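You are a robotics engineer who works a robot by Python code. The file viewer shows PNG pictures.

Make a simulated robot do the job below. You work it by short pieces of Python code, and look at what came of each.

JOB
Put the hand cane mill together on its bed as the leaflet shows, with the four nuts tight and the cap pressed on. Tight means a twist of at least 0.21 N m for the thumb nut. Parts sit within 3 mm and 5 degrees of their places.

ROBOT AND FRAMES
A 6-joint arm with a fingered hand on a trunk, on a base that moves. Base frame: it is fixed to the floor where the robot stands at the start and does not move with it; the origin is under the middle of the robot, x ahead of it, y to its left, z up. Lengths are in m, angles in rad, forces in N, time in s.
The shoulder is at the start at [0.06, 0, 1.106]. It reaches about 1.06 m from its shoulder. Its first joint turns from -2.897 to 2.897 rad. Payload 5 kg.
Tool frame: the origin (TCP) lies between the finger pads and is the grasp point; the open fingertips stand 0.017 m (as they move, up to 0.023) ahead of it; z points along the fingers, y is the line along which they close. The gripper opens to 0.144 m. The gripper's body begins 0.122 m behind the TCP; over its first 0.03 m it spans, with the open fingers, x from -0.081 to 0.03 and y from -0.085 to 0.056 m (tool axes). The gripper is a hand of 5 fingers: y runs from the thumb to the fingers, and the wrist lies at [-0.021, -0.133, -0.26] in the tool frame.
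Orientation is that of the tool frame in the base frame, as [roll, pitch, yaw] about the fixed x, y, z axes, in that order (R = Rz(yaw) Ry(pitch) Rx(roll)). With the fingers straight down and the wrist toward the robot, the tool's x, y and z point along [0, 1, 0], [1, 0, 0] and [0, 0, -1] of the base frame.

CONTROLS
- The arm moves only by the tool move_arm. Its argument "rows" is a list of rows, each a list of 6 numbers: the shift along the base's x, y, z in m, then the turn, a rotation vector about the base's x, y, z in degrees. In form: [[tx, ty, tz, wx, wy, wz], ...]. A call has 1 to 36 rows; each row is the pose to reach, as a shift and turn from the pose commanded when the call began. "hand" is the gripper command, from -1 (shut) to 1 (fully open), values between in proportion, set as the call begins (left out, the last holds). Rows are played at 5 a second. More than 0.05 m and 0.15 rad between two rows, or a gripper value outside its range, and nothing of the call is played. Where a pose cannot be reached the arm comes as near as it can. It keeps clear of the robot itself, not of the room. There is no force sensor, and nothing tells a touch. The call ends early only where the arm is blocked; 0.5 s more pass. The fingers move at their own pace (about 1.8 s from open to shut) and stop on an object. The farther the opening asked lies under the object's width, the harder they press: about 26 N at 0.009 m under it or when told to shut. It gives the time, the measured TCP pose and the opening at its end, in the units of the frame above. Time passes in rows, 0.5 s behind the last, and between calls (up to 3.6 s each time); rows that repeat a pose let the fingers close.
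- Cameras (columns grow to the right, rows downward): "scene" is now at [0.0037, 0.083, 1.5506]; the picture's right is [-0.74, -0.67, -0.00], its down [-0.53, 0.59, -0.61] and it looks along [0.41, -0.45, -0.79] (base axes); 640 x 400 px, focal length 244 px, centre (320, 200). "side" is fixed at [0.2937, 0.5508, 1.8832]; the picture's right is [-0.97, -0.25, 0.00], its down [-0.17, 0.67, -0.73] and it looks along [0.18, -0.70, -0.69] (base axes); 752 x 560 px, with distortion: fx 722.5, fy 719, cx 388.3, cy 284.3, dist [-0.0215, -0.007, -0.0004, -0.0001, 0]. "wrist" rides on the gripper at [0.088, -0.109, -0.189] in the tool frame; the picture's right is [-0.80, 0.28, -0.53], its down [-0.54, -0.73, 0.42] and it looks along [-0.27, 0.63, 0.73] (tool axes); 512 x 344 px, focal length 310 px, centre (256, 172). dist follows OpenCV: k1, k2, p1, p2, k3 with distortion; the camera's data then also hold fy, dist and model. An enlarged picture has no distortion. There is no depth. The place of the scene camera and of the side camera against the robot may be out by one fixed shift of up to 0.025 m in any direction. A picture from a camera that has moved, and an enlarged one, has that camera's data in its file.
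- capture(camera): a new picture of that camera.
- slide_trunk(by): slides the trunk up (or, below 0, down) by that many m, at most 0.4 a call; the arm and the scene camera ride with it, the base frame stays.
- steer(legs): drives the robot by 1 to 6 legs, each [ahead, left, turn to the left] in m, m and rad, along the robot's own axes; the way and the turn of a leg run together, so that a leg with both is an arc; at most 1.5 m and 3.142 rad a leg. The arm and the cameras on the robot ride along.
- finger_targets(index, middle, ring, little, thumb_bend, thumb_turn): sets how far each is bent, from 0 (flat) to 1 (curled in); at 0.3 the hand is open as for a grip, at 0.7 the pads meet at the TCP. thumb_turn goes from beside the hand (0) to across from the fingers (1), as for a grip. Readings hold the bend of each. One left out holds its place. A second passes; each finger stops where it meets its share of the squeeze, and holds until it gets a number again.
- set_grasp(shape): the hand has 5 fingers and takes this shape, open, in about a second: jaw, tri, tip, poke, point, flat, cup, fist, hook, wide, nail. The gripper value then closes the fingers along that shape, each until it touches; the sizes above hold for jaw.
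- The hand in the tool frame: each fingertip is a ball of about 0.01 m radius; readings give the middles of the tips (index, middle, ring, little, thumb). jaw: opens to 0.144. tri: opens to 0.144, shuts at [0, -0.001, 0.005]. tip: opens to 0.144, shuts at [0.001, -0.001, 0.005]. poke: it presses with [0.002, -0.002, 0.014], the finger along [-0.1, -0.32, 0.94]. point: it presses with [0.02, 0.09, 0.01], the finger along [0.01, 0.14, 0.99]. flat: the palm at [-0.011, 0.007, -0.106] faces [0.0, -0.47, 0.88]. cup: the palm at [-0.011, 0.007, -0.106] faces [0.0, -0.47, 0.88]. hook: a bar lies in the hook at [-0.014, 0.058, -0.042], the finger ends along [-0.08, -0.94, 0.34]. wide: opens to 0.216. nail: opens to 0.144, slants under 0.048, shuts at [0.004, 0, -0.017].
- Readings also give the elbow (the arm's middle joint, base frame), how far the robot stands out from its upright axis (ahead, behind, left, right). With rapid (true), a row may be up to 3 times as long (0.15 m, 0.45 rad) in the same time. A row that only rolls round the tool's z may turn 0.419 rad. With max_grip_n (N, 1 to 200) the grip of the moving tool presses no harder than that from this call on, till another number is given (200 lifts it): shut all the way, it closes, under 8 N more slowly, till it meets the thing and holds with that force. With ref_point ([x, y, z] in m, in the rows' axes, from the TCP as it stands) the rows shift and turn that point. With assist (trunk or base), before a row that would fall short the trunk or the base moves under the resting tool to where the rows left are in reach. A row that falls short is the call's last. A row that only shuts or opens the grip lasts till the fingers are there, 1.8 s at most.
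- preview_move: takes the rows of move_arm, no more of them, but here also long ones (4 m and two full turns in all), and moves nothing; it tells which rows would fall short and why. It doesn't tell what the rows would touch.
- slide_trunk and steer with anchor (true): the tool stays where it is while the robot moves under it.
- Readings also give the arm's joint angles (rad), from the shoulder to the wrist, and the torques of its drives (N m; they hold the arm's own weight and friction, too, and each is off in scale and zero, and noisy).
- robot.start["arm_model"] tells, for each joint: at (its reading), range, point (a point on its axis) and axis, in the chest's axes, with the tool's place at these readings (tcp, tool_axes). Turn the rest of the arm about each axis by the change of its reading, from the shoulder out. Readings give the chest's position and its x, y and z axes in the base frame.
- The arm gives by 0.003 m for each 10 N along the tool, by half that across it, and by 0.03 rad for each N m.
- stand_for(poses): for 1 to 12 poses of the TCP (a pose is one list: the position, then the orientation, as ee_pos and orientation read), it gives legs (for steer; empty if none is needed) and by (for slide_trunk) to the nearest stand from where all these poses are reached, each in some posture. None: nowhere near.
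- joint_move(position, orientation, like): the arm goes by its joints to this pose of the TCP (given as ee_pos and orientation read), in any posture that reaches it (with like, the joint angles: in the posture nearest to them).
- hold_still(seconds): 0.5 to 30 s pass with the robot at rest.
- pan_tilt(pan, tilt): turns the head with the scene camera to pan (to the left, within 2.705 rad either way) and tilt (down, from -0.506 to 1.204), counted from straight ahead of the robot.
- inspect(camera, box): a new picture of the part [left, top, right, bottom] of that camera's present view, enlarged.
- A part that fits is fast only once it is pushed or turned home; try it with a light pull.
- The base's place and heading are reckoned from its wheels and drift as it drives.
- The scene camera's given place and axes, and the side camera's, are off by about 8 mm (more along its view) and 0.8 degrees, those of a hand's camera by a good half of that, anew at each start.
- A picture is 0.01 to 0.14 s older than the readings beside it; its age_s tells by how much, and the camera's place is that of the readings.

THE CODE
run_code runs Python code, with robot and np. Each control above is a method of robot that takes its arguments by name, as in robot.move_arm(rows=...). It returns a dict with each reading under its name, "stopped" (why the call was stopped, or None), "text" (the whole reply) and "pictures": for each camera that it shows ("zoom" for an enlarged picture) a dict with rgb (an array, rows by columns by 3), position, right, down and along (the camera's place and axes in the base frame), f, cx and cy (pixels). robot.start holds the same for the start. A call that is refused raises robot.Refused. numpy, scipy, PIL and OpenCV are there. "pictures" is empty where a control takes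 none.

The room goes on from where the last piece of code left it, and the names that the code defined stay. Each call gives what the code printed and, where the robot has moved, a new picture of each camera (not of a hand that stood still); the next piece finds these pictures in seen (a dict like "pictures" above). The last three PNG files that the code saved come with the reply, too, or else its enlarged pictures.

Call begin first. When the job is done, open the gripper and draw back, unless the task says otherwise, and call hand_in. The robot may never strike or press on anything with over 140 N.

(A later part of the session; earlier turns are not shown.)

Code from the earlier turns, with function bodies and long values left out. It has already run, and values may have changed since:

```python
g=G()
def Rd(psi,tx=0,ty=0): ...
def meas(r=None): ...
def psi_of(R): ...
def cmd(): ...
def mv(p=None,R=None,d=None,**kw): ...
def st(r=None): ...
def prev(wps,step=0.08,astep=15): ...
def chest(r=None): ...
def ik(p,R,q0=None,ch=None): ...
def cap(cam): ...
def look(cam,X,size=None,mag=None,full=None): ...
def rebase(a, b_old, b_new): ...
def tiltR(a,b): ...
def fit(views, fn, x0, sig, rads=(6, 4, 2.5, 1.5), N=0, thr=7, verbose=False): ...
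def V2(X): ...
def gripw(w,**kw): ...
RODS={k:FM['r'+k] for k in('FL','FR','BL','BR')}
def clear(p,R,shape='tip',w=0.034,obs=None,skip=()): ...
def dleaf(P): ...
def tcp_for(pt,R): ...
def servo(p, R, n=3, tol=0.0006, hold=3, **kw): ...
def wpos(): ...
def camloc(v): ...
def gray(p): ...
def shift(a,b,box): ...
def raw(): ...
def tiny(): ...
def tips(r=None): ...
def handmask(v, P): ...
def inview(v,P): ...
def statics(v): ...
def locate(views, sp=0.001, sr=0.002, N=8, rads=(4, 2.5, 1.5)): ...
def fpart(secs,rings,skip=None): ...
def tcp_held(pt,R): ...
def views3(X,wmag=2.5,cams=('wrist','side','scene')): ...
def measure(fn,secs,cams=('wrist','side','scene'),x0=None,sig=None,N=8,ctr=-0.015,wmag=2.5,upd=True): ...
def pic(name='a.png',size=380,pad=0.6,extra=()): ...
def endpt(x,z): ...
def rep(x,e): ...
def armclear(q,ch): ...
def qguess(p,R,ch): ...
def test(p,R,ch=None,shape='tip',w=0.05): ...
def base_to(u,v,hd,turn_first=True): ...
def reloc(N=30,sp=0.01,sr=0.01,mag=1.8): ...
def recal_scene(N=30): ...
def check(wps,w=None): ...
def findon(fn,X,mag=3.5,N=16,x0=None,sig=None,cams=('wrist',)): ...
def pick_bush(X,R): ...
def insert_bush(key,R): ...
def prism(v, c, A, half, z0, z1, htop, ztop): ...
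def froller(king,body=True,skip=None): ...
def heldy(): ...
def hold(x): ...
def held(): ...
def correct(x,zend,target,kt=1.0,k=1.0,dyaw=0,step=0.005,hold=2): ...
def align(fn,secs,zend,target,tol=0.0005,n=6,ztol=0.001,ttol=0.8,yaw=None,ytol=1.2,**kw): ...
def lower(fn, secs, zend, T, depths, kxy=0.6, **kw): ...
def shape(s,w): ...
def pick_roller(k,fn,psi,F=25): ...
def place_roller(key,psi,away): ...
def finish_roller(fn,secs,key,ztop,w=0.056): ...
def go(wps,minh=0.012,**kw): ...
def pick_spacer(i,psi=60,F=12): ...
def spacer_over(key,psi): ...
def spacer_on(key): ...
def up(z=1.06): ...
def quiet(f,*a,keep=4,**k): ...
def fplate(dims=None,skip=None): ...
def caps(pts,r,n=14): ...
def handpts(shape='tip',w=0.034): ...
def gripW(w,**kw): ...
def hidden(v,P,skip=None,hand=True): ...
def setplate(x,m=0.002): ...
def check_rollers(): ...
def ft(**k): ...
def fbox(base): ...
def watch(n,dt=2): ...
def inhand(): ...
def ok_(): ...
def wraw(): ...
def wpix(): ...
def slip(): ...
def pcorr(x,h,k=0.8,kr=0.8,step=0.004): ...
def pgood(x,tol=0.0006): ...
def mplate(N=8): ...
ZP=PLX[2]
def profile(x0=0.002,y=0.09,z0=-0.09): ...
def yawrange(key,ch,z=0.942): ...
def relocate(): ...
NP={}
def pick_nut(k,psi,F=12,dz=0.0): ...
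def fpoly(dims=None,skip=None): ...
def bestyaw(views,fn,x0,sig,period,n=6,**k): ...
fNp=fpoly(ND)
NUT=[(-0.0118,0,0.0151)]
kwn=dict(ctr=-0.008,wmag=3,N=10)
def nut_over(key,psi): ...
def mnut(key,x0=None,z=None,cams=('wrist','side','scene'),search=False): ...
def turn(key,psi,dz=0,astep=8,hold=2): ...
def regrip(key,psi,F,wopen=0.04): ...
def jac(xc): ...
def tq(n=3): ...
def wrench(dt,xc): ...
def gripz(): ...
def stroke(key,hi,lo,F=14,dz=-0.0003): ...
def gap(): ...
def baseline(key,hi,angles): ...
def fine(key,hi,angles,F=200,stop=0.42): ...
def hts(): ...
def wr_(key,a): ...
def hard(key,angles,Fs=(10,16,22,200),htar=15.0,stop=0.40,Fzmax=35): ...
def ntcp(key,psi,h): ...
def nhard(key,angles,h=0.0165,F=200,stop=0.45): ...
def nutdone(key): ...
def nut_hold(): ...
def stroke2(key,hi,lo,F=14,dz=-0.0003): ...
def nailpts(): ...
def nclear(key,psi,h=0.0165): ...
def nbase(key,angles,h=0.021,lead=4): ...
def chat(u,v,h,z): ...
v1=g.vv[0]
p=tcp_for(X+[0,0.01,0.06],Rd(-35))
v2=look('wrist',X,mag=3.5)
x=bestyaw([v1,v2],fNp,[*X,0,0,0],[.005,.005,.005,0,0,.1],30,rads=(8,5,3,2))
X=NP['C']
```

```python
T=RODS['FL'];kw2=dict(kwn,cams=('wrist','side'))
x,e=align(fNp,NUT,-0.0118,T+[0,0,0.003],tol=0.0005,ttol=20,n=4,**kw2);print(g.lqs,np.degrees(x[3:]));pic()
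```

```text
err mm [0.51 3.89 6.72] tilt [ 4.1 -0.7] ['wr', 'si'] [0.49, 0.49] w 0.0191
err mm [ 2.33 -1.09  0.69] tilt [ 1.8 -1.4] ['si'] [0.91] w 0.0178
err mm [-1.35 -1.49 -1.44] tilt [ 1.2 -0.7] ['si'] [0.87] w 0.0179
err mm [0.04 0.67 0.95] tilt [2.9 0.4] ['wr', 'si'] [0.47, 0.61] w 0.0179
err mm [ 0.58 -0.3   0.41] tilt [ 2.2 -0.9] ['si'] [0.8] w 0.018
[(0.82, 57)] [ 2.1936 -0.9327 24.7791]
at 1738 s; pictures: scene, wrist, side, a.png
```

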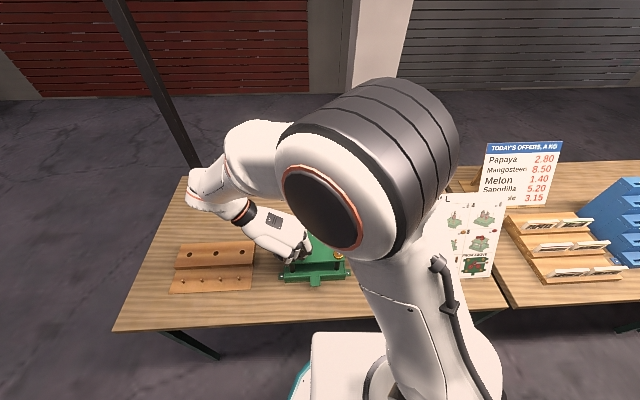

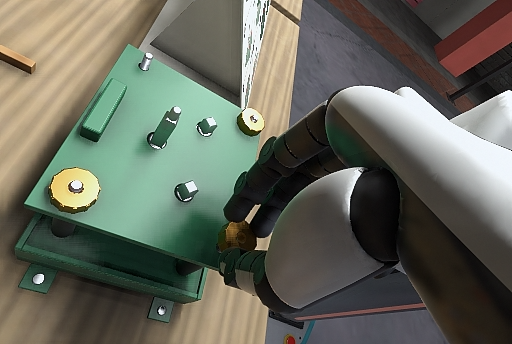

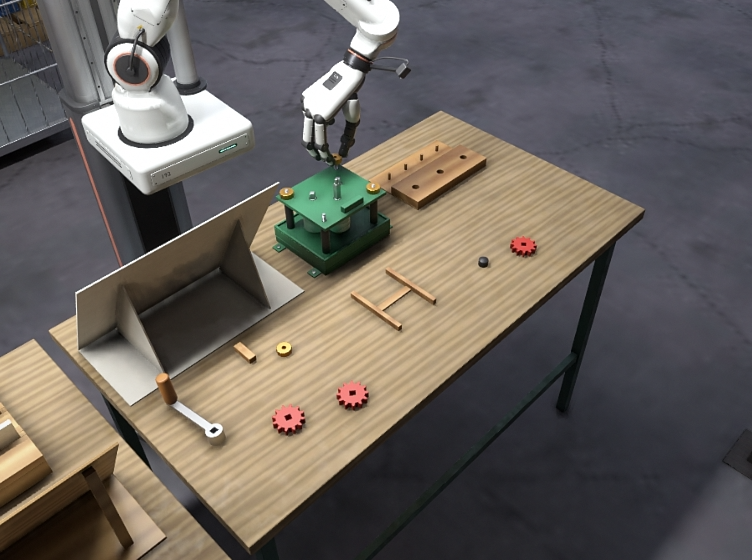

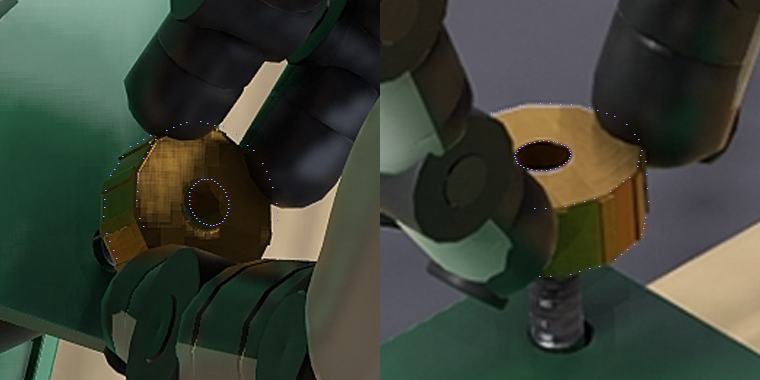

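```python
def measure(fn,secs,cams=('wrist','side','scene'),x0=None,sig=None,N=8,ctr=-0.015,wmag=2.5,upd=True,qmin=0.35):
    x0=held() if x0 is None else np.array(x0,float)
    g.block=[(x0[:3],tiltR(*x0[3:5]),[(a-0.001,b+0.001,r+0.0015) for a,b,r in secs])]
    vv=views3(x0[:3]+[0,0,ctr],wmag,cams);use=[];g.lqs=[]
    for v in vv:
        if v.cam=='side': use.append(v);continue
        L=[v]
        if v.cam=='wrist':
            f=cap('wrist');L=[v,f,look('wrist',[0.6,0.2,0.92],mag=1.8,full=f)] if inview(f,np.array([[0.6,0.2,0.92]]))[0] else [v,f]
        e=locate(L,N=5);g.lqs.append(g.lq if e is not None else None)
        if v.cam=='wrist' or (e is not None and g.lq[0]>0.45): use.append(v)
    g.block=[];use=[v for v in use if len(fn(x0,v,None)[0])>25]
    x=fit(use,fn,x0,sig or [.002]*3+[.04]*2+[.1]*(len(x0)-5),N=N)
    bad=[v for v,q in zip(use,g.q) if q<qmin]
    if bad and len(use)>len(bad):
        use=[v for v in use if v not in bad];x=fit(use,fn,x0,sig or [.002]*3+[.04]*2+[.1]*(len(x0)-5),N=N)
    g.vv=vv;g.use=use;g.fn=fn;g.x=x
    if upd: hold(x)
    return x
for i in range(2):
    x=measure(fNp,NUT,**kw2);rep(x,endpt(x,-0.0118)-T);print(g.lqs,np.degrees(x[5]))
x=bestyaw(g.vv,fNp,x,[.002,.002,.002,.05,.05,.1],30,N=8,rads=(5,3,2,1.5));rep(x,endpt(x,-0.0118)-T);print(g.q,np.degrees(x[5]));g.x=x;pic(size=600,pad=0.3)
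```

```text
err mm [ 0.5 -0.9  3.1] tilt [ 1.7 -1.6] ['wr', 'si'] [0.5, 0.84] w 0.018
[(0.7, 1501, array([ 2.7, -0.1,  1.7,  0.1,  1.1,  1.9]))] 27.692789212315823
err mm [ 0.61 -0.93  3.13] tilt [ 1.5 -1.9] ['wr', 'si'] [0.52, 0.82] w 0.018
[(0.7, 1501, array([ 2.8, -0.1,  1.8, -0.2,  2.3,  1.8]))] 26.893407164676752
err mm [-0.2  -1.34  2.55] tilt [ 2.  -1.2] ['wr', 'si'] [0.47, 0.88] w 0.018
[0.47, 0.88] 53.83791826252234
at 1738 s; pictures: a.png
```

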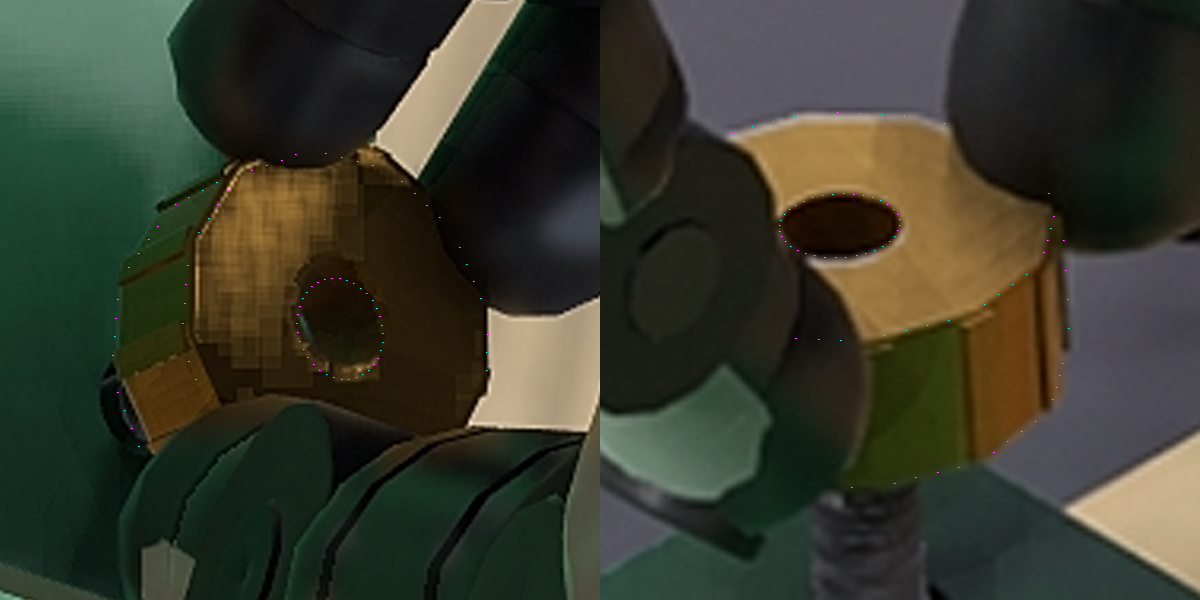

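```python
mv(d=[-0.0003,0.001,-0.0008],hold=2)
x=measure(fNp,NUT,**kw2);rep(x,endpt(x,-0.0118)-T)
e=endpt(x,-0.0118)-T
if np.hypot(*e[:2])>0.0008:
    x,e=align(fNp,NUT,-0.0118,T+[0,0,0.002],tol=0.0006,ttol=20,n=3,**kw2)
ok=lower(fNp,NUT,-0.0118,T,[0.0015,0.004,0.007,0.011],**kw2);print(ok,(g.x[2]-0.0118-ZP)*1e3,np.round(hts(),1));st();pic()
```

```text
err mm [ 0.47 -0.59  1.95] tilt [ 1.7 -1.6] ['wr', 'si'] [0.52, 0.84] w 0.018
err mm [ 0.15 -0.26 -1.59] tilt [ 1.2 -1. ] ['wr', 'si'] [0.5, 0.81] w 0.018
err mm [ 0.26 -0.15 -3.55] tilt [-1.7 -1.8] ['wr', 'si'] [0.44, 0.91] w 0.0186
err mm [-0.05 -0.18 -7.36] tilt [-2.9 -2.1] ['wr', 'si'] [0.47, 0.88] w 0.0187
err mm [ -0.57  -0.87 -11.21] tilt [-2.1 -3.6] ['wr', 'si'] [0.49, 0.82] w 0.0188
True 5.209641301089141 [18.1 20.7 20.4]
t1742 p [0.5269 0.1392 0.9503] psi -10.1 err mm [ 1.5 -1.8 -0.2] deg [-0.14 -0.13 -0.14] w 0.0188 q [-0.88  0.45  0.    1.88 -0.84  1.66  2.22] chest z 1.1641
at 1743 s; pictures: scene, wrist, side, a.png
```

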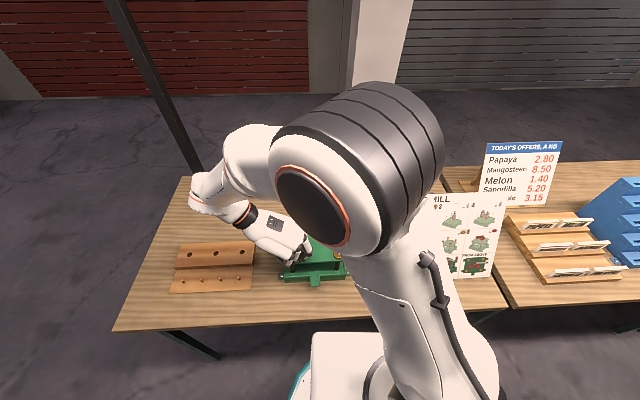

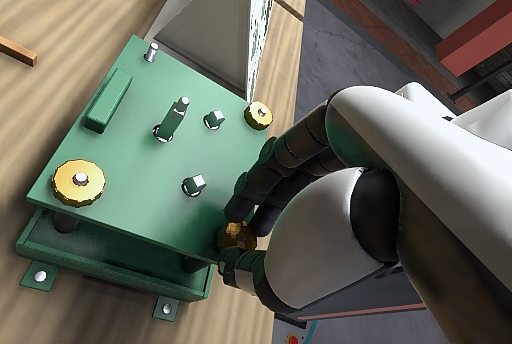

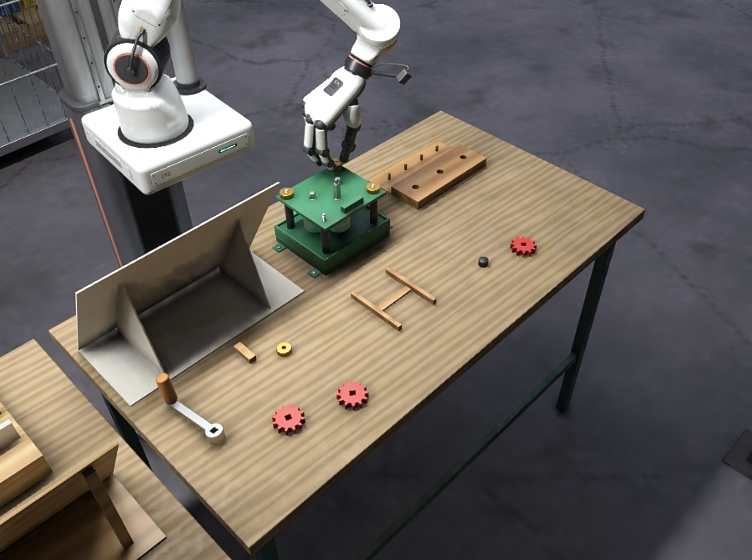

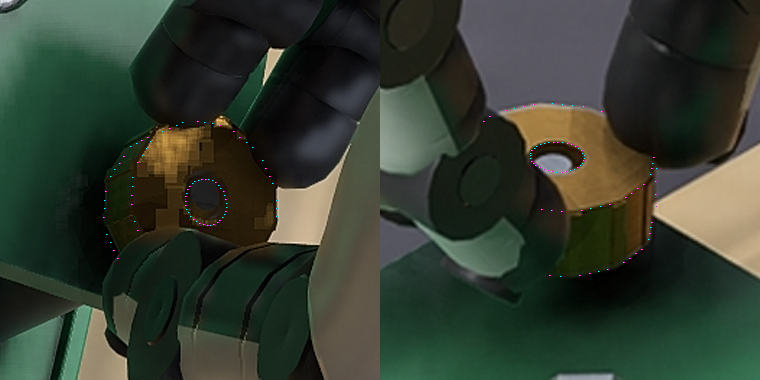

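```python
for psi in (8,5,-55,-60,-65,-70): print(psi,test([*T[:2],ZP+0.0195],psi,shape='tri',w=0.04)[:2],clear([*T[:2],ZP+0.0195],psi,'tri',0.04,skip=('rodFL',)))
g.nx=g.x.copy();g.off[:]=[-0.0005,0.0005,0];HB=0.015
gripw(0.04,hold=5)
_mn=mnut
def mnut(key,**k):
    k.setdefault('cams',g.ncams);return _mn(key,**k)
g.ncams=('wrist','side')
mnut('FL');pic()
```

```text
8 (array([-0.93,  0.38,  0.  ,  2.01, -0.93,  1.49,  2.14]), np.float64(0.0)) (np.float64(0.008867936000855607), 'shaftL')
5 (array([-0.92,  0.39,  0.  ,  1.99, -0.91,  1.52,  2.15]), np.float64(0.0)) (np.float64(0.010536363878208797), 'shaftL')
-55 (array([-0.91,  0.42,  0.  ,  2.  , -0.49,  1.37, -3.  ]), np.float64(0.137)) (np.float64(0.03382480067785859), 'shaftL')
-60 (array([-0.88,  0.43,  0.  ,  1.97, -0.45,  1.4 , -3.  ]), np.float64(0.128)) (np.float64(0.03133720702580999), 'shaftL')
-65 (array([-0.84,  0.44,  0.  ,  1.94, -0.41,  1.44, -3.  ]), np.float64(0.119)) (np.float64(0.02895239593580531), 'shaftL')
-70 (array([-0.8 ,  0.45,  0.  ,  1.91, -0.37,  1.47, -3.  ]), np.float64(0.109)) (np.float64(0.026711607054079965), 'shaftL')
FL gap 5.24 mm, yaw 28.0, in hand 8.2 psi -10.1 ['si'] [0.63, 0.86] w 0.0405
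at 1745 s; pictures: scene, wrist, side, a.png
```

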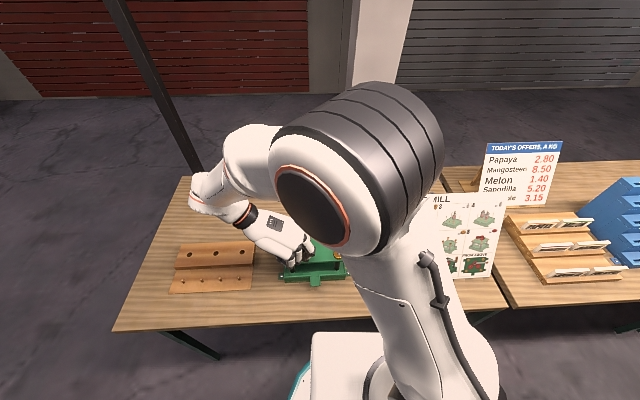

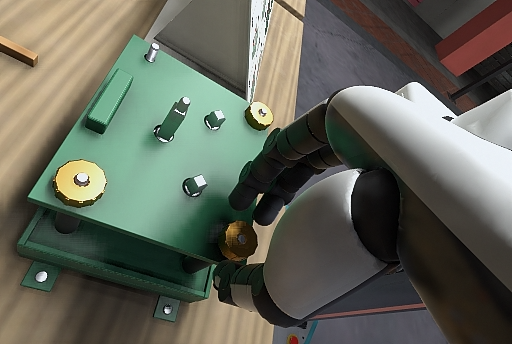

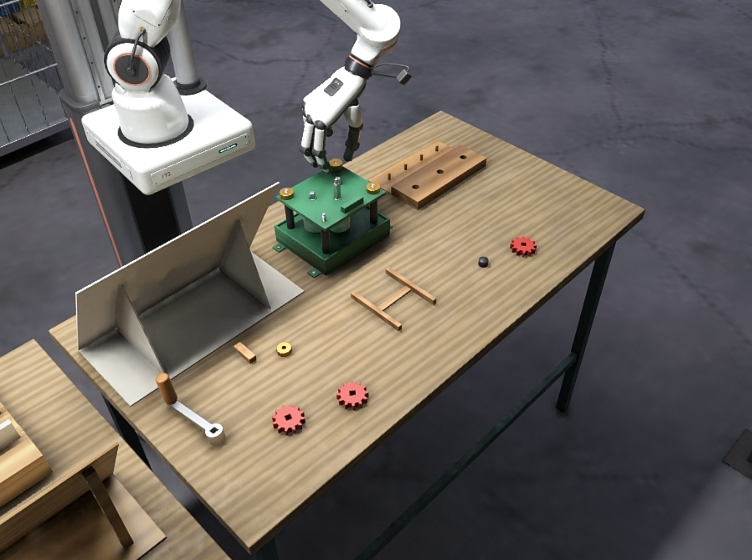

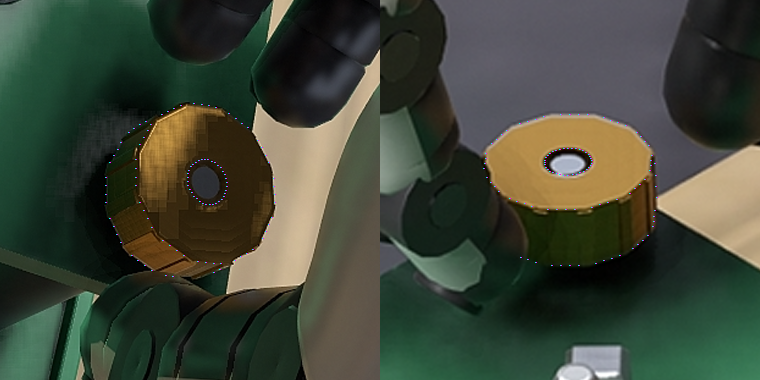

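```python
q=None
for psi in (-20,-40,-55,-65,-75,-80,-85):
    q,e=ik([*T[:2],ZP+0.0195],Rd(psi),q);print(psi,np.round(q,2),round(e,4))
print(prev([([*T[:2],ZP+0.025],Rd(-78))],astep=8)[:400])
def qguess(p,R,ch):
    w=ch[1].T@(np.array(p)+R@[-0.021,-0.133,-0.26]-ch[0])-[0.06,0,0];a=np.arctan2(w[1],w[0]);rel=np.radians(psi_of(ch[1].T@R))-a;rel=(rel+1.3*np.pi)%(2*np.pi)-1.3*np.pi
    return [-a,0.4,0,1.4,np.clip(rel,-1.2,1.2),1.0+0.4*min(abs(rel),2.5),-np.clip(rel*1.3,-2.0,1.6)]
print(test([*T[:2],ZP+0.0195],-75,shape='tri',w=0.04))
```

```text
-20 [-0.84  0.48  0.    1.84 -0.79  1.7   2.3 ] 0.0
-40 [-0.76  0.53  0.    1.77 -0.67  1.79  2.45] 0.0
-55 [-0.7   0.55  0.    1.73 -0.56  1.82  2.58] 0.0
-65 [-0.66  0.55  0.    1.73 -0.48  1.81  2.69] 0.0
-75 [-0.61  0.55  0.    1.73 -0.39  1.79  2.79] 0.0
-80 [-0.59  0.55  0.    1.74 -0.34  1.78  2.85] 0.0
-85 [-0.57  0.54  0.    1.75 -0.29  1.76  2.91] 0.0
every row is in reach
fingertips at the last pose, as now bent (base frame): [[0.73, -0.712, 0.945], [0.725, -0.736, 0.946], [0.681, -0.751, 1.03], [0.676, -0.767, 1.039], [0.668, -0.711, 0.947]]
(array([-0.61,  0.55,  0.  ,  1.73, -0.39,  1.79,  2.79]), np.float64(0.0), 'arm-leaf 0.269', 'hand 0.017 rodFL')
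at 1745 s; pictures: scene, wrist, side
```

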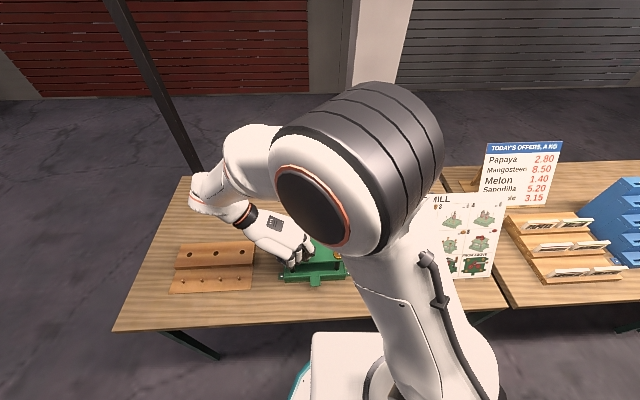

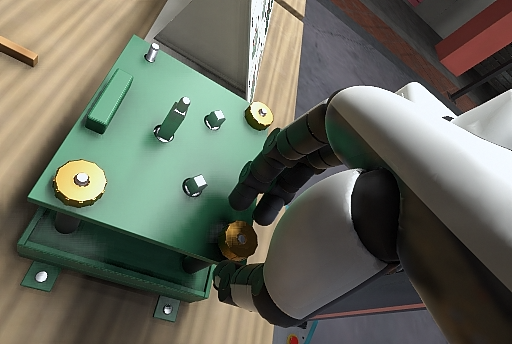

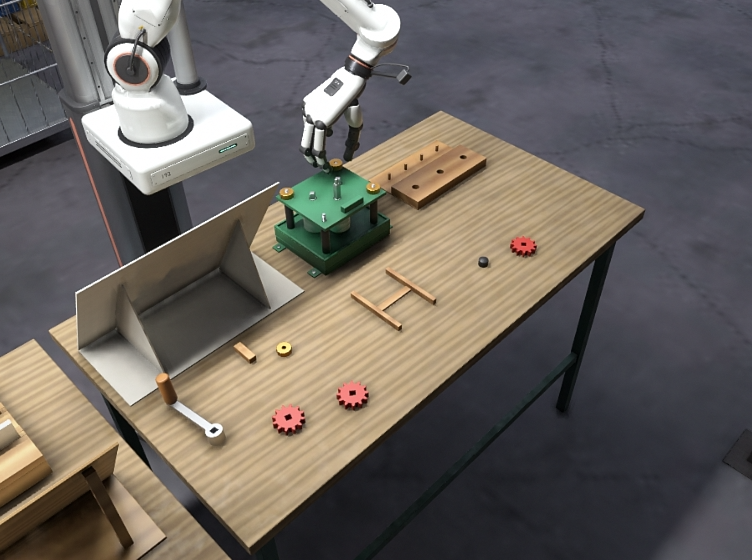

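```python
def bias1():
    f=cap('wrist');L=[f]
    if inview(f,np.array([[0.6,0.2,0.92]]))[0]: L.append(look('wrist',[0.6,0.2,0.92],mag=1.8,full=f))
    e=locate(L,sp=0.002,N=6);return (e[:3],g.lq[0]) if e is not None else (np.zeros(3),0)
def rebias(poses):
    E=[]
    for p,R in poses:
        mv(p,R,hold=2);e,q=bias1();print(np.round(e*1e3,1),g.lq[:2])
        if q>0.55: E.append(e)
    d=np.mean(E,0);X=meas()[0];rebase(0,X,X+d);print('rebased',np.round(d*1e3,1));return d
mv(d=[0,0,0.012],step=0.006);p=cmd()[0]
d=rebias([(p,a) for a in (4,-10,-25,-40,-25,-10,4)]);tiny()
```

```text
[0.3 0.1 2.1] (0.71, 1376)
[1.7 0.5 1.4] (0.72, 1645)
[0.5 0.7 1.1] (0.72, 1566)
[1.  1.1 0.9] (0.75, 1298)
[1.6 0.  1. ] (0.72, 1578)
[0.9 1.3 0.4] (0.71, 1631)
[1.  0.1 1.1] (0.71, 1384)
rebased [1.  0.5 1.1]
at 1754 s; pictures: scene, wrist, side, t.png
```

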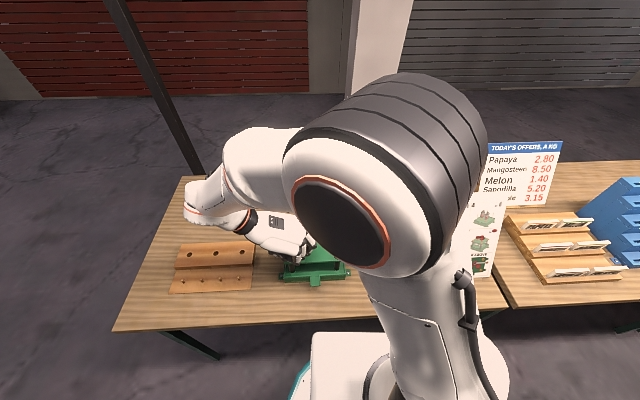

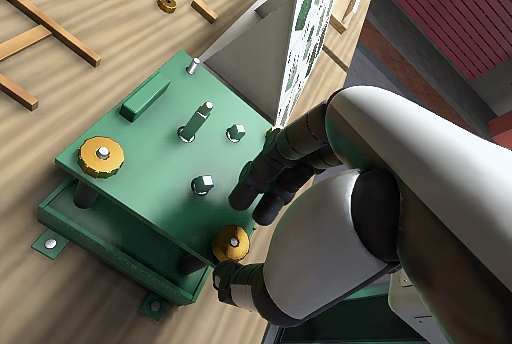

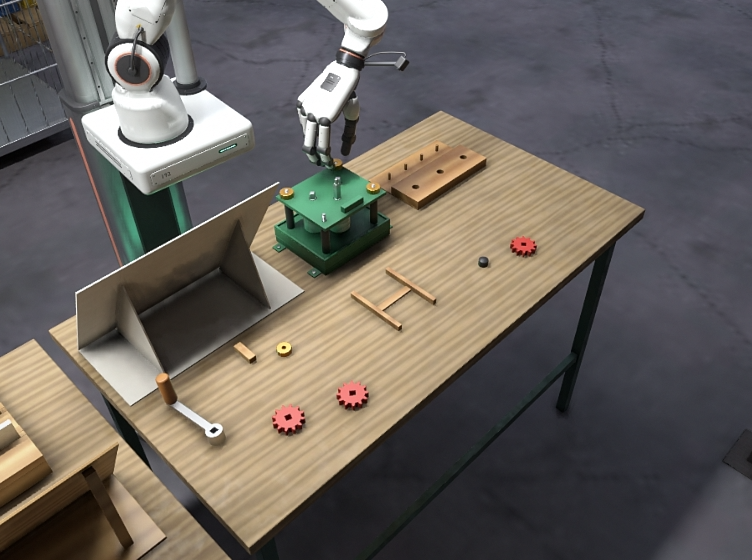

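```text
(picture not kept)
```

```python
g.off[:]=0
for i in range(4): stroke('FL',4,-78)
pic()
```

```text
w 0.0194 end [1.2 0.7] thumb x -0.2 h [13.  12.6 14.7] | FL gap 4.86 mm, yaw 8.4, in hand 26.6 psi -78.2 ['si'] [0.7, 0.84] w 0.0192
w 0.0199 end [-0.3 -1.2] thumb x 0.4 h [14.4 15.4 16.4] | FL gap 4.55 mm, yaw 17.4, in hand 5.7 psi -78.3 ['si'] [0.66, 0.83] w 0.0197
w 0.0220 end [1.  0.8] thumb x 0.4 h [13.9 13.2 14.4] | FL gap 4.21 mm, yaw 24.5, in hand 12.6 psi -78.0 ['si'] [0.72, 0.79] w 0.021
w 0.0159 end [0.4 0.6] thumb x -1.1 h [14.7 13.1 15.3] | FL gap 3.78 mm, yaw 21.7, in hand 9.9 psi -78.1 ['si'] [0.57, 0.66] w 0.0156
at 1801 s; pictures: scene, wrist, side, a.png
```

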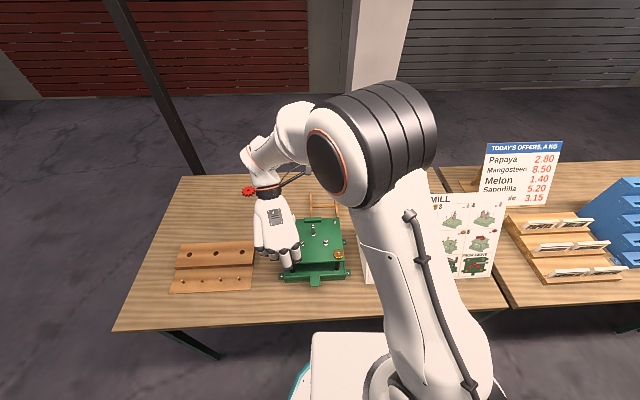

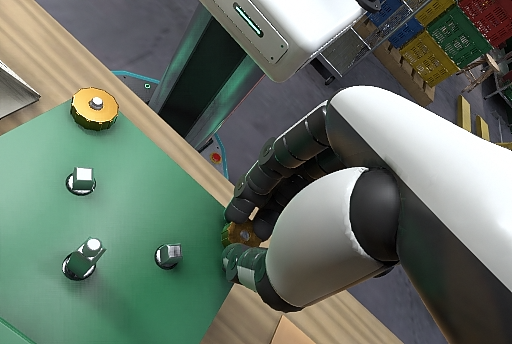

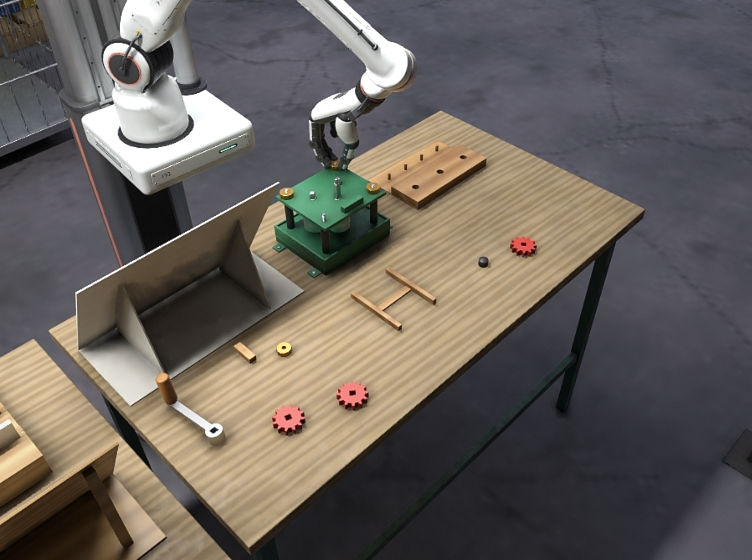

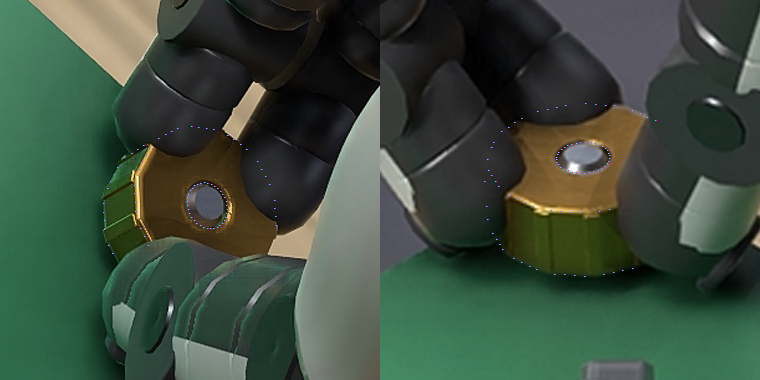

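```python
for i in range(14):
    stroke('FL',4,-78,F=12)
    if gap()<0.00035: break
pic()
```

```text
w 0.0188 end [0.3 1.8] thumb x 1.2 h [14.4 14.  14.8] | FL gap 3.51 mm, yaw 24.5, in hand 12.7 psi -78.3 ['si'] [0.65, 0.69] w 0.0161
w 0.0131 end [ 0.1 -0. ] thumb x -0.9 h [13.6 13.1 14.7] | FL gap 3.18 mm, yaw 21.6, in hand 9.4 psi -77.7 ['si'] [0.7, 0.66] w 0.0101
w 0.0169 end [-0.2  1.8] thumb x 0.3 h [14.3 14.1 16.2] | FL gap 2.92 mm, yaw 20.0, in hand 8.5 psi -78.6 ['si'] [0.62, 0.67] w 0.0147
w 0.0158 end [-0.5  0.7] thumb x -0.2 h [12.8 13.7 15.5] | FL gap 2.61 mm, yaw 21.8, in hand 10.2 psi -78.4 ['si'] [0.61, 0.62] w 0.0156
w 0.0210 end [-0.5  1.7] thumb x 0.0 h [14.2 13.6 15. ] | FL gap 2.27 mm, yaw 21.9, in hand 10.0 psi -78.1 ['si'] [0.54, 0.61] w 0.0174
w 0.0190 end [ 0.1 -1.6] thumb x -0.6 h [13.2 14.4 14.6] | FL gap 2.07 mm, yaw 4.8, in hand 22.9 psi -78.1 ['si'] [0.68, 0.75] w 0.0198
w 0.0186 end [-1.  -1.9] thumb x -1.0 h [13.5 15.  15.6] | FL gap 1.72 mm, yaw 9.3, in hand 27.6 psi -78.3 ['si'] [0.69, 0.74] w 0.019
w 0.0185 end [ 0.1 -0.2] thumb x -0.8 h [13.7 14.7 15.7] | FL gap 1.56 mm, yaw 20.4, in hand 8.5 psi -78.0 ['si'] [0.64, 0.66] w 0.0184
w 0.0207 end [ 0.6 -0.1] thumb x -0.4 h [14.5 15.  16.2] | FL gap 1.01 mm, yaw 0.6, in hand 19.0 psi -78.4 ['si'] [0.57, 0.65] w 0.0221
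w 0.0198 end [ 0.6 -0. ] thumb x 0.1 h [13.5 14.2 15.3] | FL gap 0.63 mm, yaw 8.5, in hand 26.7 psi -78.2 ['si'] [0.49, 0.76] w 0.0204
w 0.0213 end [ 0.9 -1. ] thumb x 0.1 h [13.6 15.  15.3] | FL gap 0.37 mm, yaw 17.4, in hand 5.8 psi -78.4 ['si'] [0.65, 0.87] w 0.0203
w 0.0195 end [-0.1 -0.5] thumb x 0.0 h [13.8 15.4 16.6] | FL gap 0.29 mm, yaw 0.4, in hand 18.5 psi -78.1 ['si'] [0.57, 0.78] w 0.0192
at 1943 s; pictures: scene, wrist, side, a.png
```

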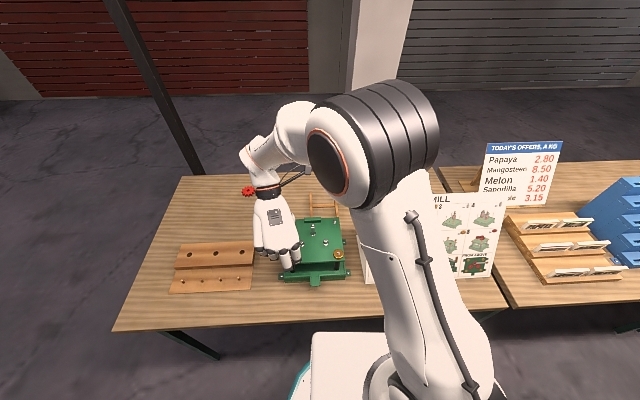

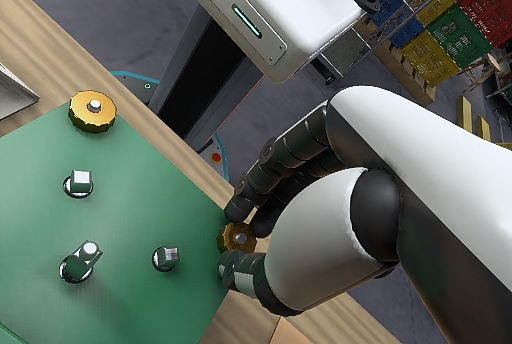

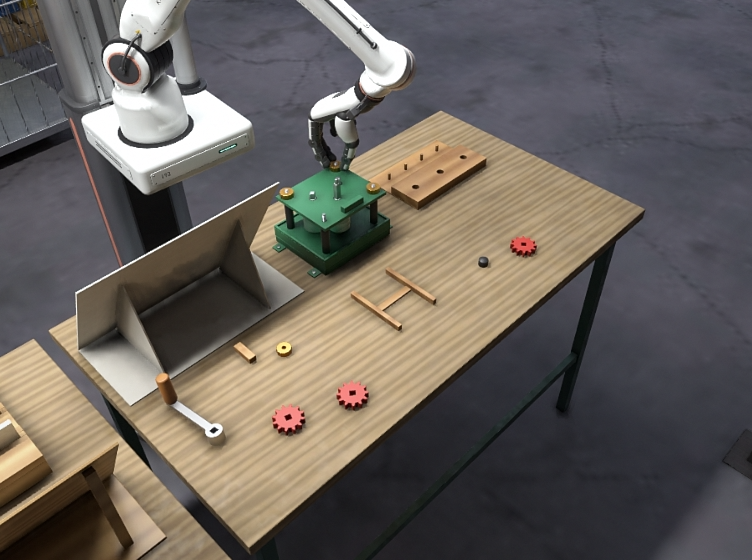

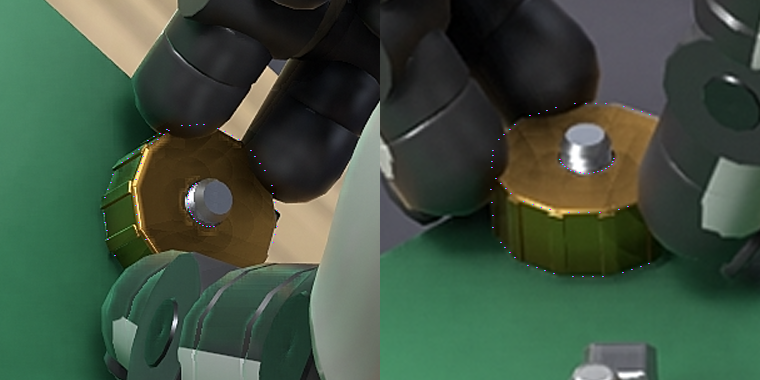

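```python
gripw(0.044,hold=5);mv(d=[0,0,0.045],step=0.01);mv(R=0)
g.last=robot.set_grasp(shape='nail');g.shape='tip';gripw(0.04)
ang=list(range(0,-73,-8))
g.off=g.OFF[('FL',4)].copy()*[1,1,0]
servo(ntcp('FL',2,0.04),Rd(2),n=1,step=0.01)
nbase('FL',ang);turn('FL',0,astep=6)
M_=nhard('FL',ang,h=0.016,stop=0.38);tiny()
```

```text
open h [14.5 17.4]
0 Mz -0.04 F [-3.   0.8 -0.4] index [ 4.2 19.8] thumb [  2.  -22.2] h [14.5 17.7] w 0.0202
-8 Mz -0.05 F [-3.2  2.4  0.4] index [ 4.2 19.8] thumb [  2.9 -22.1] h [13.8 16.8] w 0.0203
-16 Mz -0.02 F [0.  2.1 0.8] index [ 4.2 19.8] thumb [  2.7 -23. ] h [13.9 17.5] w 0.0201
-24 Mz -0.07 F [0.7 5.5 1. ] index [ 4.2 19.8] thumb [  4.4 -23.2] h [14.6 17.7] w 0.0200
-32 Mz -0.06 F [1.  5.5 0.7] index [ 4.2 19.8] thumb [  4.4 -23.2] h [12.9 16. ] w 0.0200
-40 Mz -0.00 F [1.8 5.3 1. ] index [ 4.2 19.8] thumb [  4.4 -23.2] h [13.6 16.5] w 0.0200
-48 Mz -0.11 F [ 1.1  2.9 -1.6] index [ 4.2 19.8] thumb [  4.4 -23.2] h [13.5 16.4] w 0.0200
-56 Mz -0.01 F [ 2.3  2.9 -1.1] index [ 4.2 19.8] thumb [  4.4 -23.2] h [12.9 15.9] w 0.0201
-64 Mz -0.01 F [ 2.7  3.2 -1.2] index [ 4.2 19.8] thumb [  2.9 -21.9] h [14.3 18.4] w 0.0201
-72 Mz 0.02 F [3.2 2.8 1.3] index [ 4.2 19.8] thumb [  2.9 -21.9] h [13.2 17.1] w 0.0197
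at 2011 s; pictures: scene, wrist, side, t.png
```

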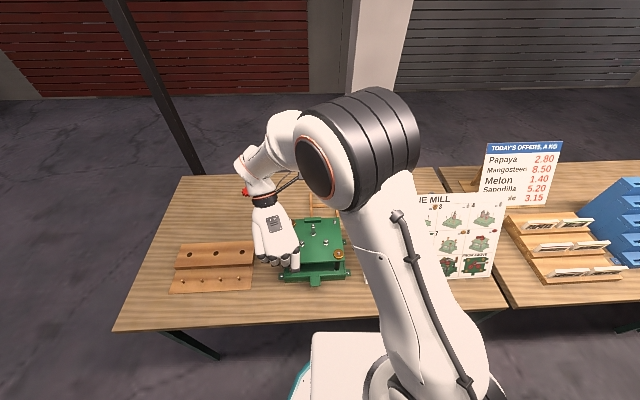

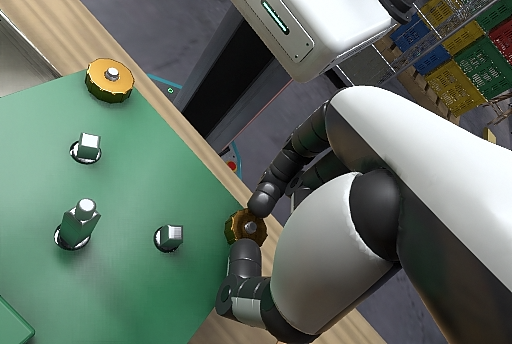

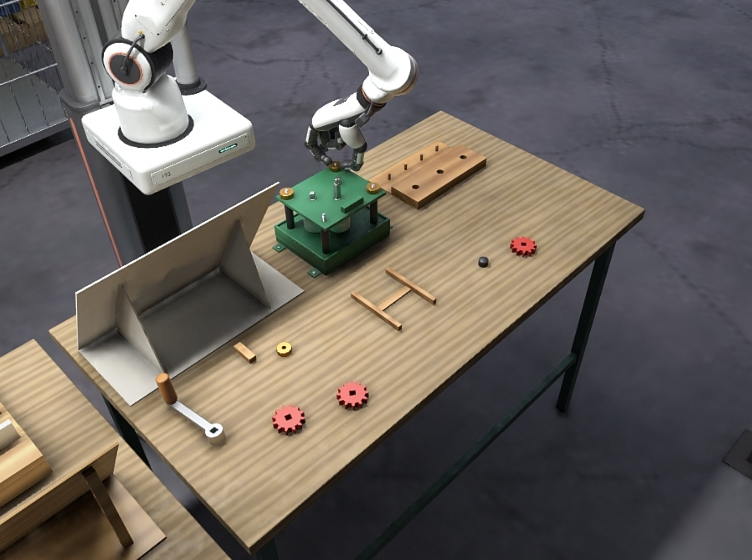

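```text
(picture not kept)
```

```python
def npass(key,ang,stop=0.38,h=0.016):
    gripw(0.04,hold=5);mv(d=[0,0,0.003],hold=0);turn(key,ang[0],astep=6);return nhard(key,ang,h=h,stop=stop)
mnut('FL')
M_=npass('FL',ang);mnut('FL');pic()
```

```text
FL gap -0.05 mm, yaw 20.2, in hand 2.0 psi -71.8 ['si'] [0.54, 0.61] w 0.0197
open h [15.8 17.9]
0 Mz 0.02 F [-0.8  2.7 -1. ] index [ 4.4 20.1] thumb [  3.7 -23. ] h [16.6 18. ] w 0.0207
-8 Mz -0.08 F [-2.7  2.2 -0.4] index [ 5.2 20.2] thumb [  3.4 -23.2] h [16.5 18.2] w 0.0206
-16 Mz -0.06 F [-2.3  3.  -2.3] index [ 5.2 20.2] thumb [  3.4 -23.2] h [15.  16.8] w 0.0206
-24 Mz -0.12 F [-3.8  2.5 -4.9] index [ 5.2 20.2] thumb [  3.7 -22.7] h [14.7 16.4] w 0.0209
-32 Mz -0.10 F [ 1.3  2.1 -2.6] index [ 5.2 20.2] thumb [  3.7 -22.7] h [14.8 16.6] w 0.0205
-40 Mz -0.10 F [ 1.5  1.1 -3.7] index [ 5.2 20.2] thumb [  3.7 -22.7] h [16.3 17.9] w 0.0205
-48 Mz -0.27 F [ 0.9  2.5 -3.7] index [ 4.  19.7] thumb [  3.1 -22.9] h [15.5 17.9] w 0.0205
-56 Mz -0.18 F [ 0.2  2.4 -2.5] index [ 4.  19.7] thumb [  3.1 -22.9] h [14.2 16.7] w 0.0207
-64 Mz -0.23 F [ 0.9  2.4 -3.3] index [ 4.  19.7] thumb [  3.1 -22.9] h [14.2 16.7] w 0.0207
-72 Mz -0.30 F [ 0.1  2.5 -3.8] index [ 5.2 19.9] thumb [  3.1 -22.9] h [14.8 17.6] w 0.0207
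FL gap -0.54 mm, yaw 9.9, in hand 21.3 psi -71.4 ['si'] [0.64, 0.61] w 0.0207
at 2041 s; pictures: scene, wrist, side, a.png
```

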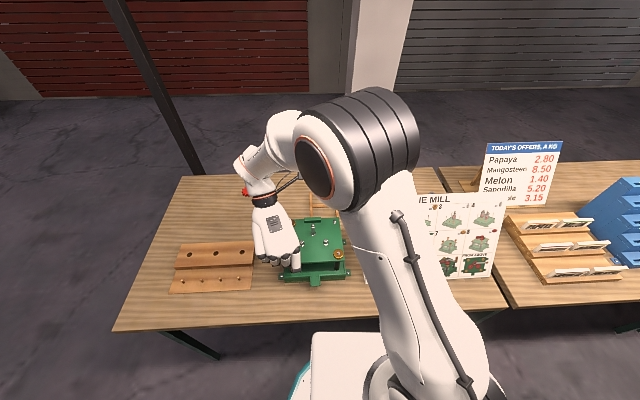

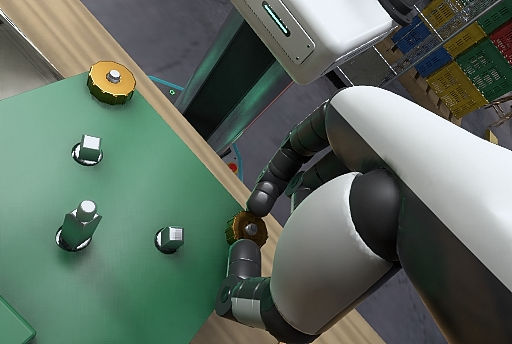

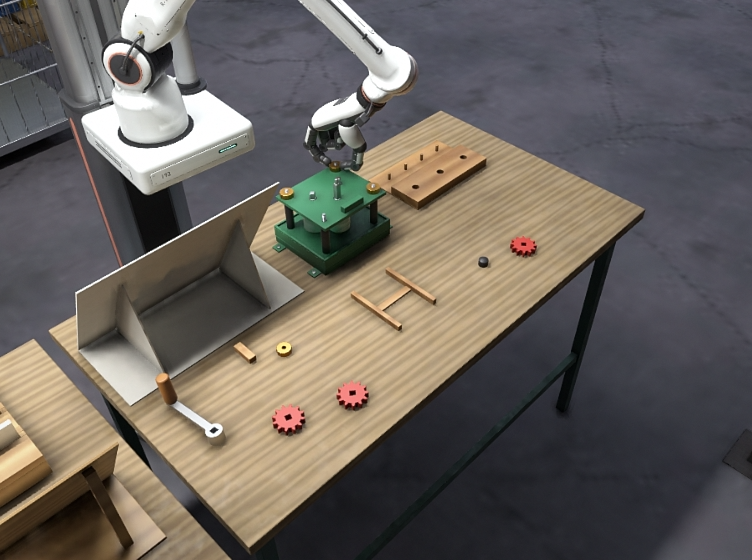

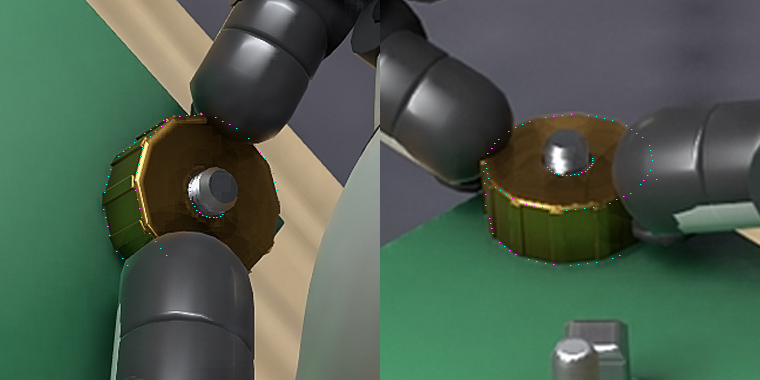

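```python
M_=npass('FL',ang,stop=0.39)
gripw(0.042,hold=5);mv(d=[0,0,0.03],step=0.008,hold=1);mv(d=[0,0,0.03],R=-30)
mnut('FL');pic()
```

```text
open h [16.1 16.1]
0 Mz 0.18 F [-2.9  2.5 -1. ] index [ 4.9 19.4] thumb [  4.2 -23.4] h [14.2 16.7] w 0.0205
-8 Mz -0.08 F [-3.1  3.1 -2.5] index [ 4.9 19.4] thumb [  1.  -22.7] h [15.2 18.1] w 0.0201
-16 Mz -0.31 F [-3.2  1.7 -3.4] index [ 4.9 19.4] thumb [  1.  -22.7] h [15.3 18.2] w 0.0201
-24 Mz -0.37 F [-2.5  2.7 -3.7] index [ 4.2 19.8] thumb [  1.9 -22.8] h [15.5 17.2] w 0.0201
-32 Mz -0.38 F [ 0.1  2.7 -2.5] index [ 4.2 19.8] thumb [  3.7 -22.7] h [15.5 17.6] w 0.0207
-40 Mz -0.47 F [-3.   4.4 -3.8] index [ 4.3 19.3] thumb [  4.2 -22.9] h [15.6 19.4] w 0.0204
FL gap 0.01 mm, yaw 22.4, in hand 22.5 psi -30.1 ['si'] [0.68, 0.96] w 0.0422
at 2069 s; pictures: scene, wrist, side, a.png
```

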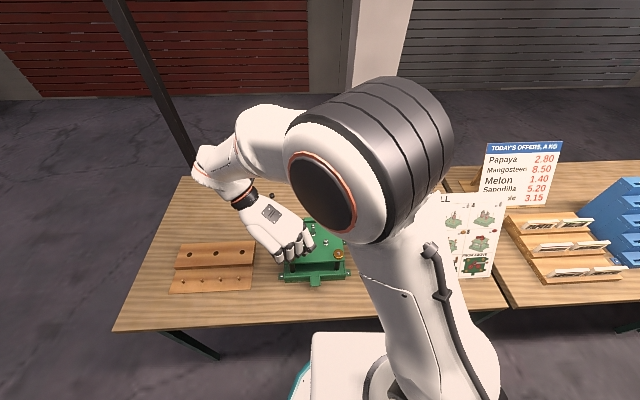

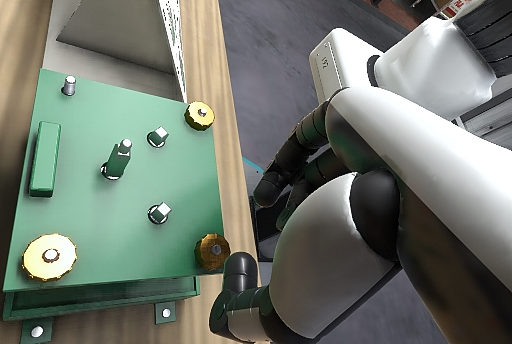

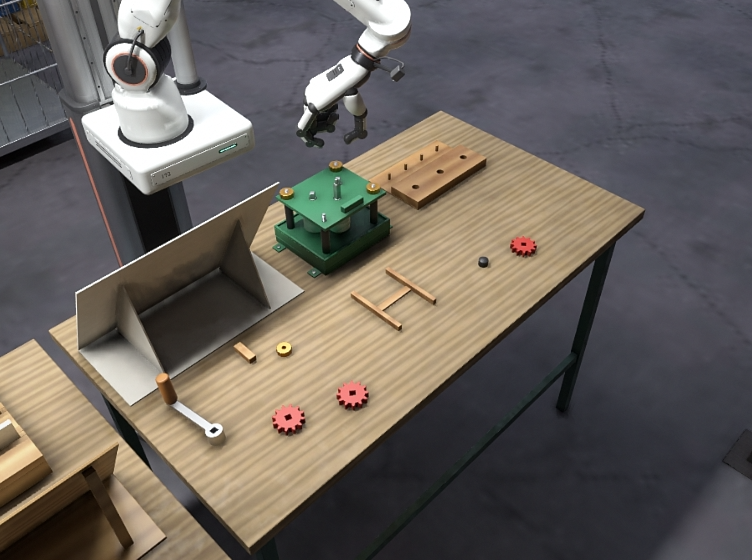

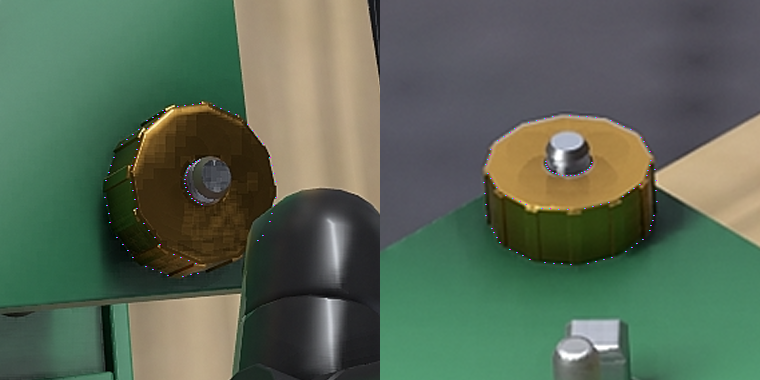

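```python
nutdone('FL');up(1.05);shape('tri',0.044);g.hyaw=None;g.off[:]=0
T=RODS['BR'];q=None
for psi in (80,70,50,25,-20,-40,-55,-70,-85,-100,-110):
    q,e=ik([*T[:2],ZP+0.0195],Rd(psi),q if psi!=80 else qguess([*T[:2],ZP+0.0195],Rd(psi),chest()));print(psi,np.round(q,2),round(e,4),clear([*T[:2],ZP+0.0195],psi,'tri',0.04,skip=('rodBR',)),'%.3f'%armclear(q,chest()))
X=NP['D']=NP['D']+[-0.0005,-0.0002,0]
print(test(tcp_for(X,Rd(-20)),-20,shape='tri',w=0.044))
go([([0.58,0.32,1.08],Rd(-20)),([0.72,0.43,1.02],Rd(-20)),([0.85,0.42,0.93],Rd(-20)),(tcp_for(X+[0,0,0.05],Rd(-20)),Rd(-20))],step=0.025,hold=2);st()
v=look('wrist',X,mag=3.5);x=bestyaw([v],fNp,[*X,0,0,0],[.005,.005,0,0,0,.1],30,rads=(8,5,3,2),N=12);print((x[:3]-X)*1e3,g.q);g.vv=g.use=[v];g.fn=fNp;g.x=x;pic()
```

```text
80 [-0.34  0.1   0.    2.41 -1.53  0.3   1.73] 0.0 (np.float64(0.0164331974453076), 'leaf') 0.155
70 [-0.4   0.12  0.    2.38 -1.44  0.46  1.75] 0.0 (np.float64(0.01256467041489969), 'leaf') 0.165
50 [-0.49  0.19  0.    2.29 -1.29  0.76  1.82] 0.0 (np.float64(0.014226283801601897), 'leaf') 0.184
25 [-0.54  0.31  0.    2.12 -1.14  1.1   1.9 ] 0.0 (np.float64(0.011473436447494212), 'lug4') 0.202
-20 [-0.49  0.53  0.    1.77 -0.94  1.6   2.08] 0.0 (np.float64(9.209154052333256e-05), 'lug4') 0.215
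-40 [-0.43  0.61  0.    1.64 -0.85  1.78  2.2 ] 0.0 (np.float64(0.008684525073940595), 'lug4') 0.210
-55 [-0.38  0.65  0.    1.57 -0.77  1.87  2.31] 0.0 (np.float64(0.01881285800253155), 'lug4') 0.202
-70 [-0.33  0.68  0.    1.52 -0.68  1.93  2.44] 0.0 (np.float64(0.021088167776913514), 'shaftK') 0.191
-85 [-0.27  0.7   0.    1.49 -0.56  1.94  2.6 ] 0.0 (np.float64(0.01658972280486703), 'shaftK') 0.179
-100 [-0.21  0.69  0.    1.5  -0.42  1.91  2.78] 0.0 (np.float64(0.012823638132590864), 'shaftK') 0.166
-110 [-0.18  0.68  0.    1.53 -0.32  1.86  2.91] 0.0 (np.float64(0.015557032387541471), 'shaftK') 0.158
(array([-0.06,  0.94,  0.  ,  1.43, -1.05,  1.32,  1.95]), np.float64(0.0), 'arm-leaf 0.074', 'hand 0.108 leaf')
t2081 p [0.9    0.3844 0.8657] psi -20.2 err mm [-1.2 -1.8 -0. ] deg [-0.05 -0.14 -0.17] w 0.0427 q [-0.06  0.84  0.    1.46 -1.06  1.4   1.89] chest z 1.1641
[ 0.8501 -0.3568  0.    ] [0.6]
at 2081 s; pictures: scene, wrist, side, a.png
```

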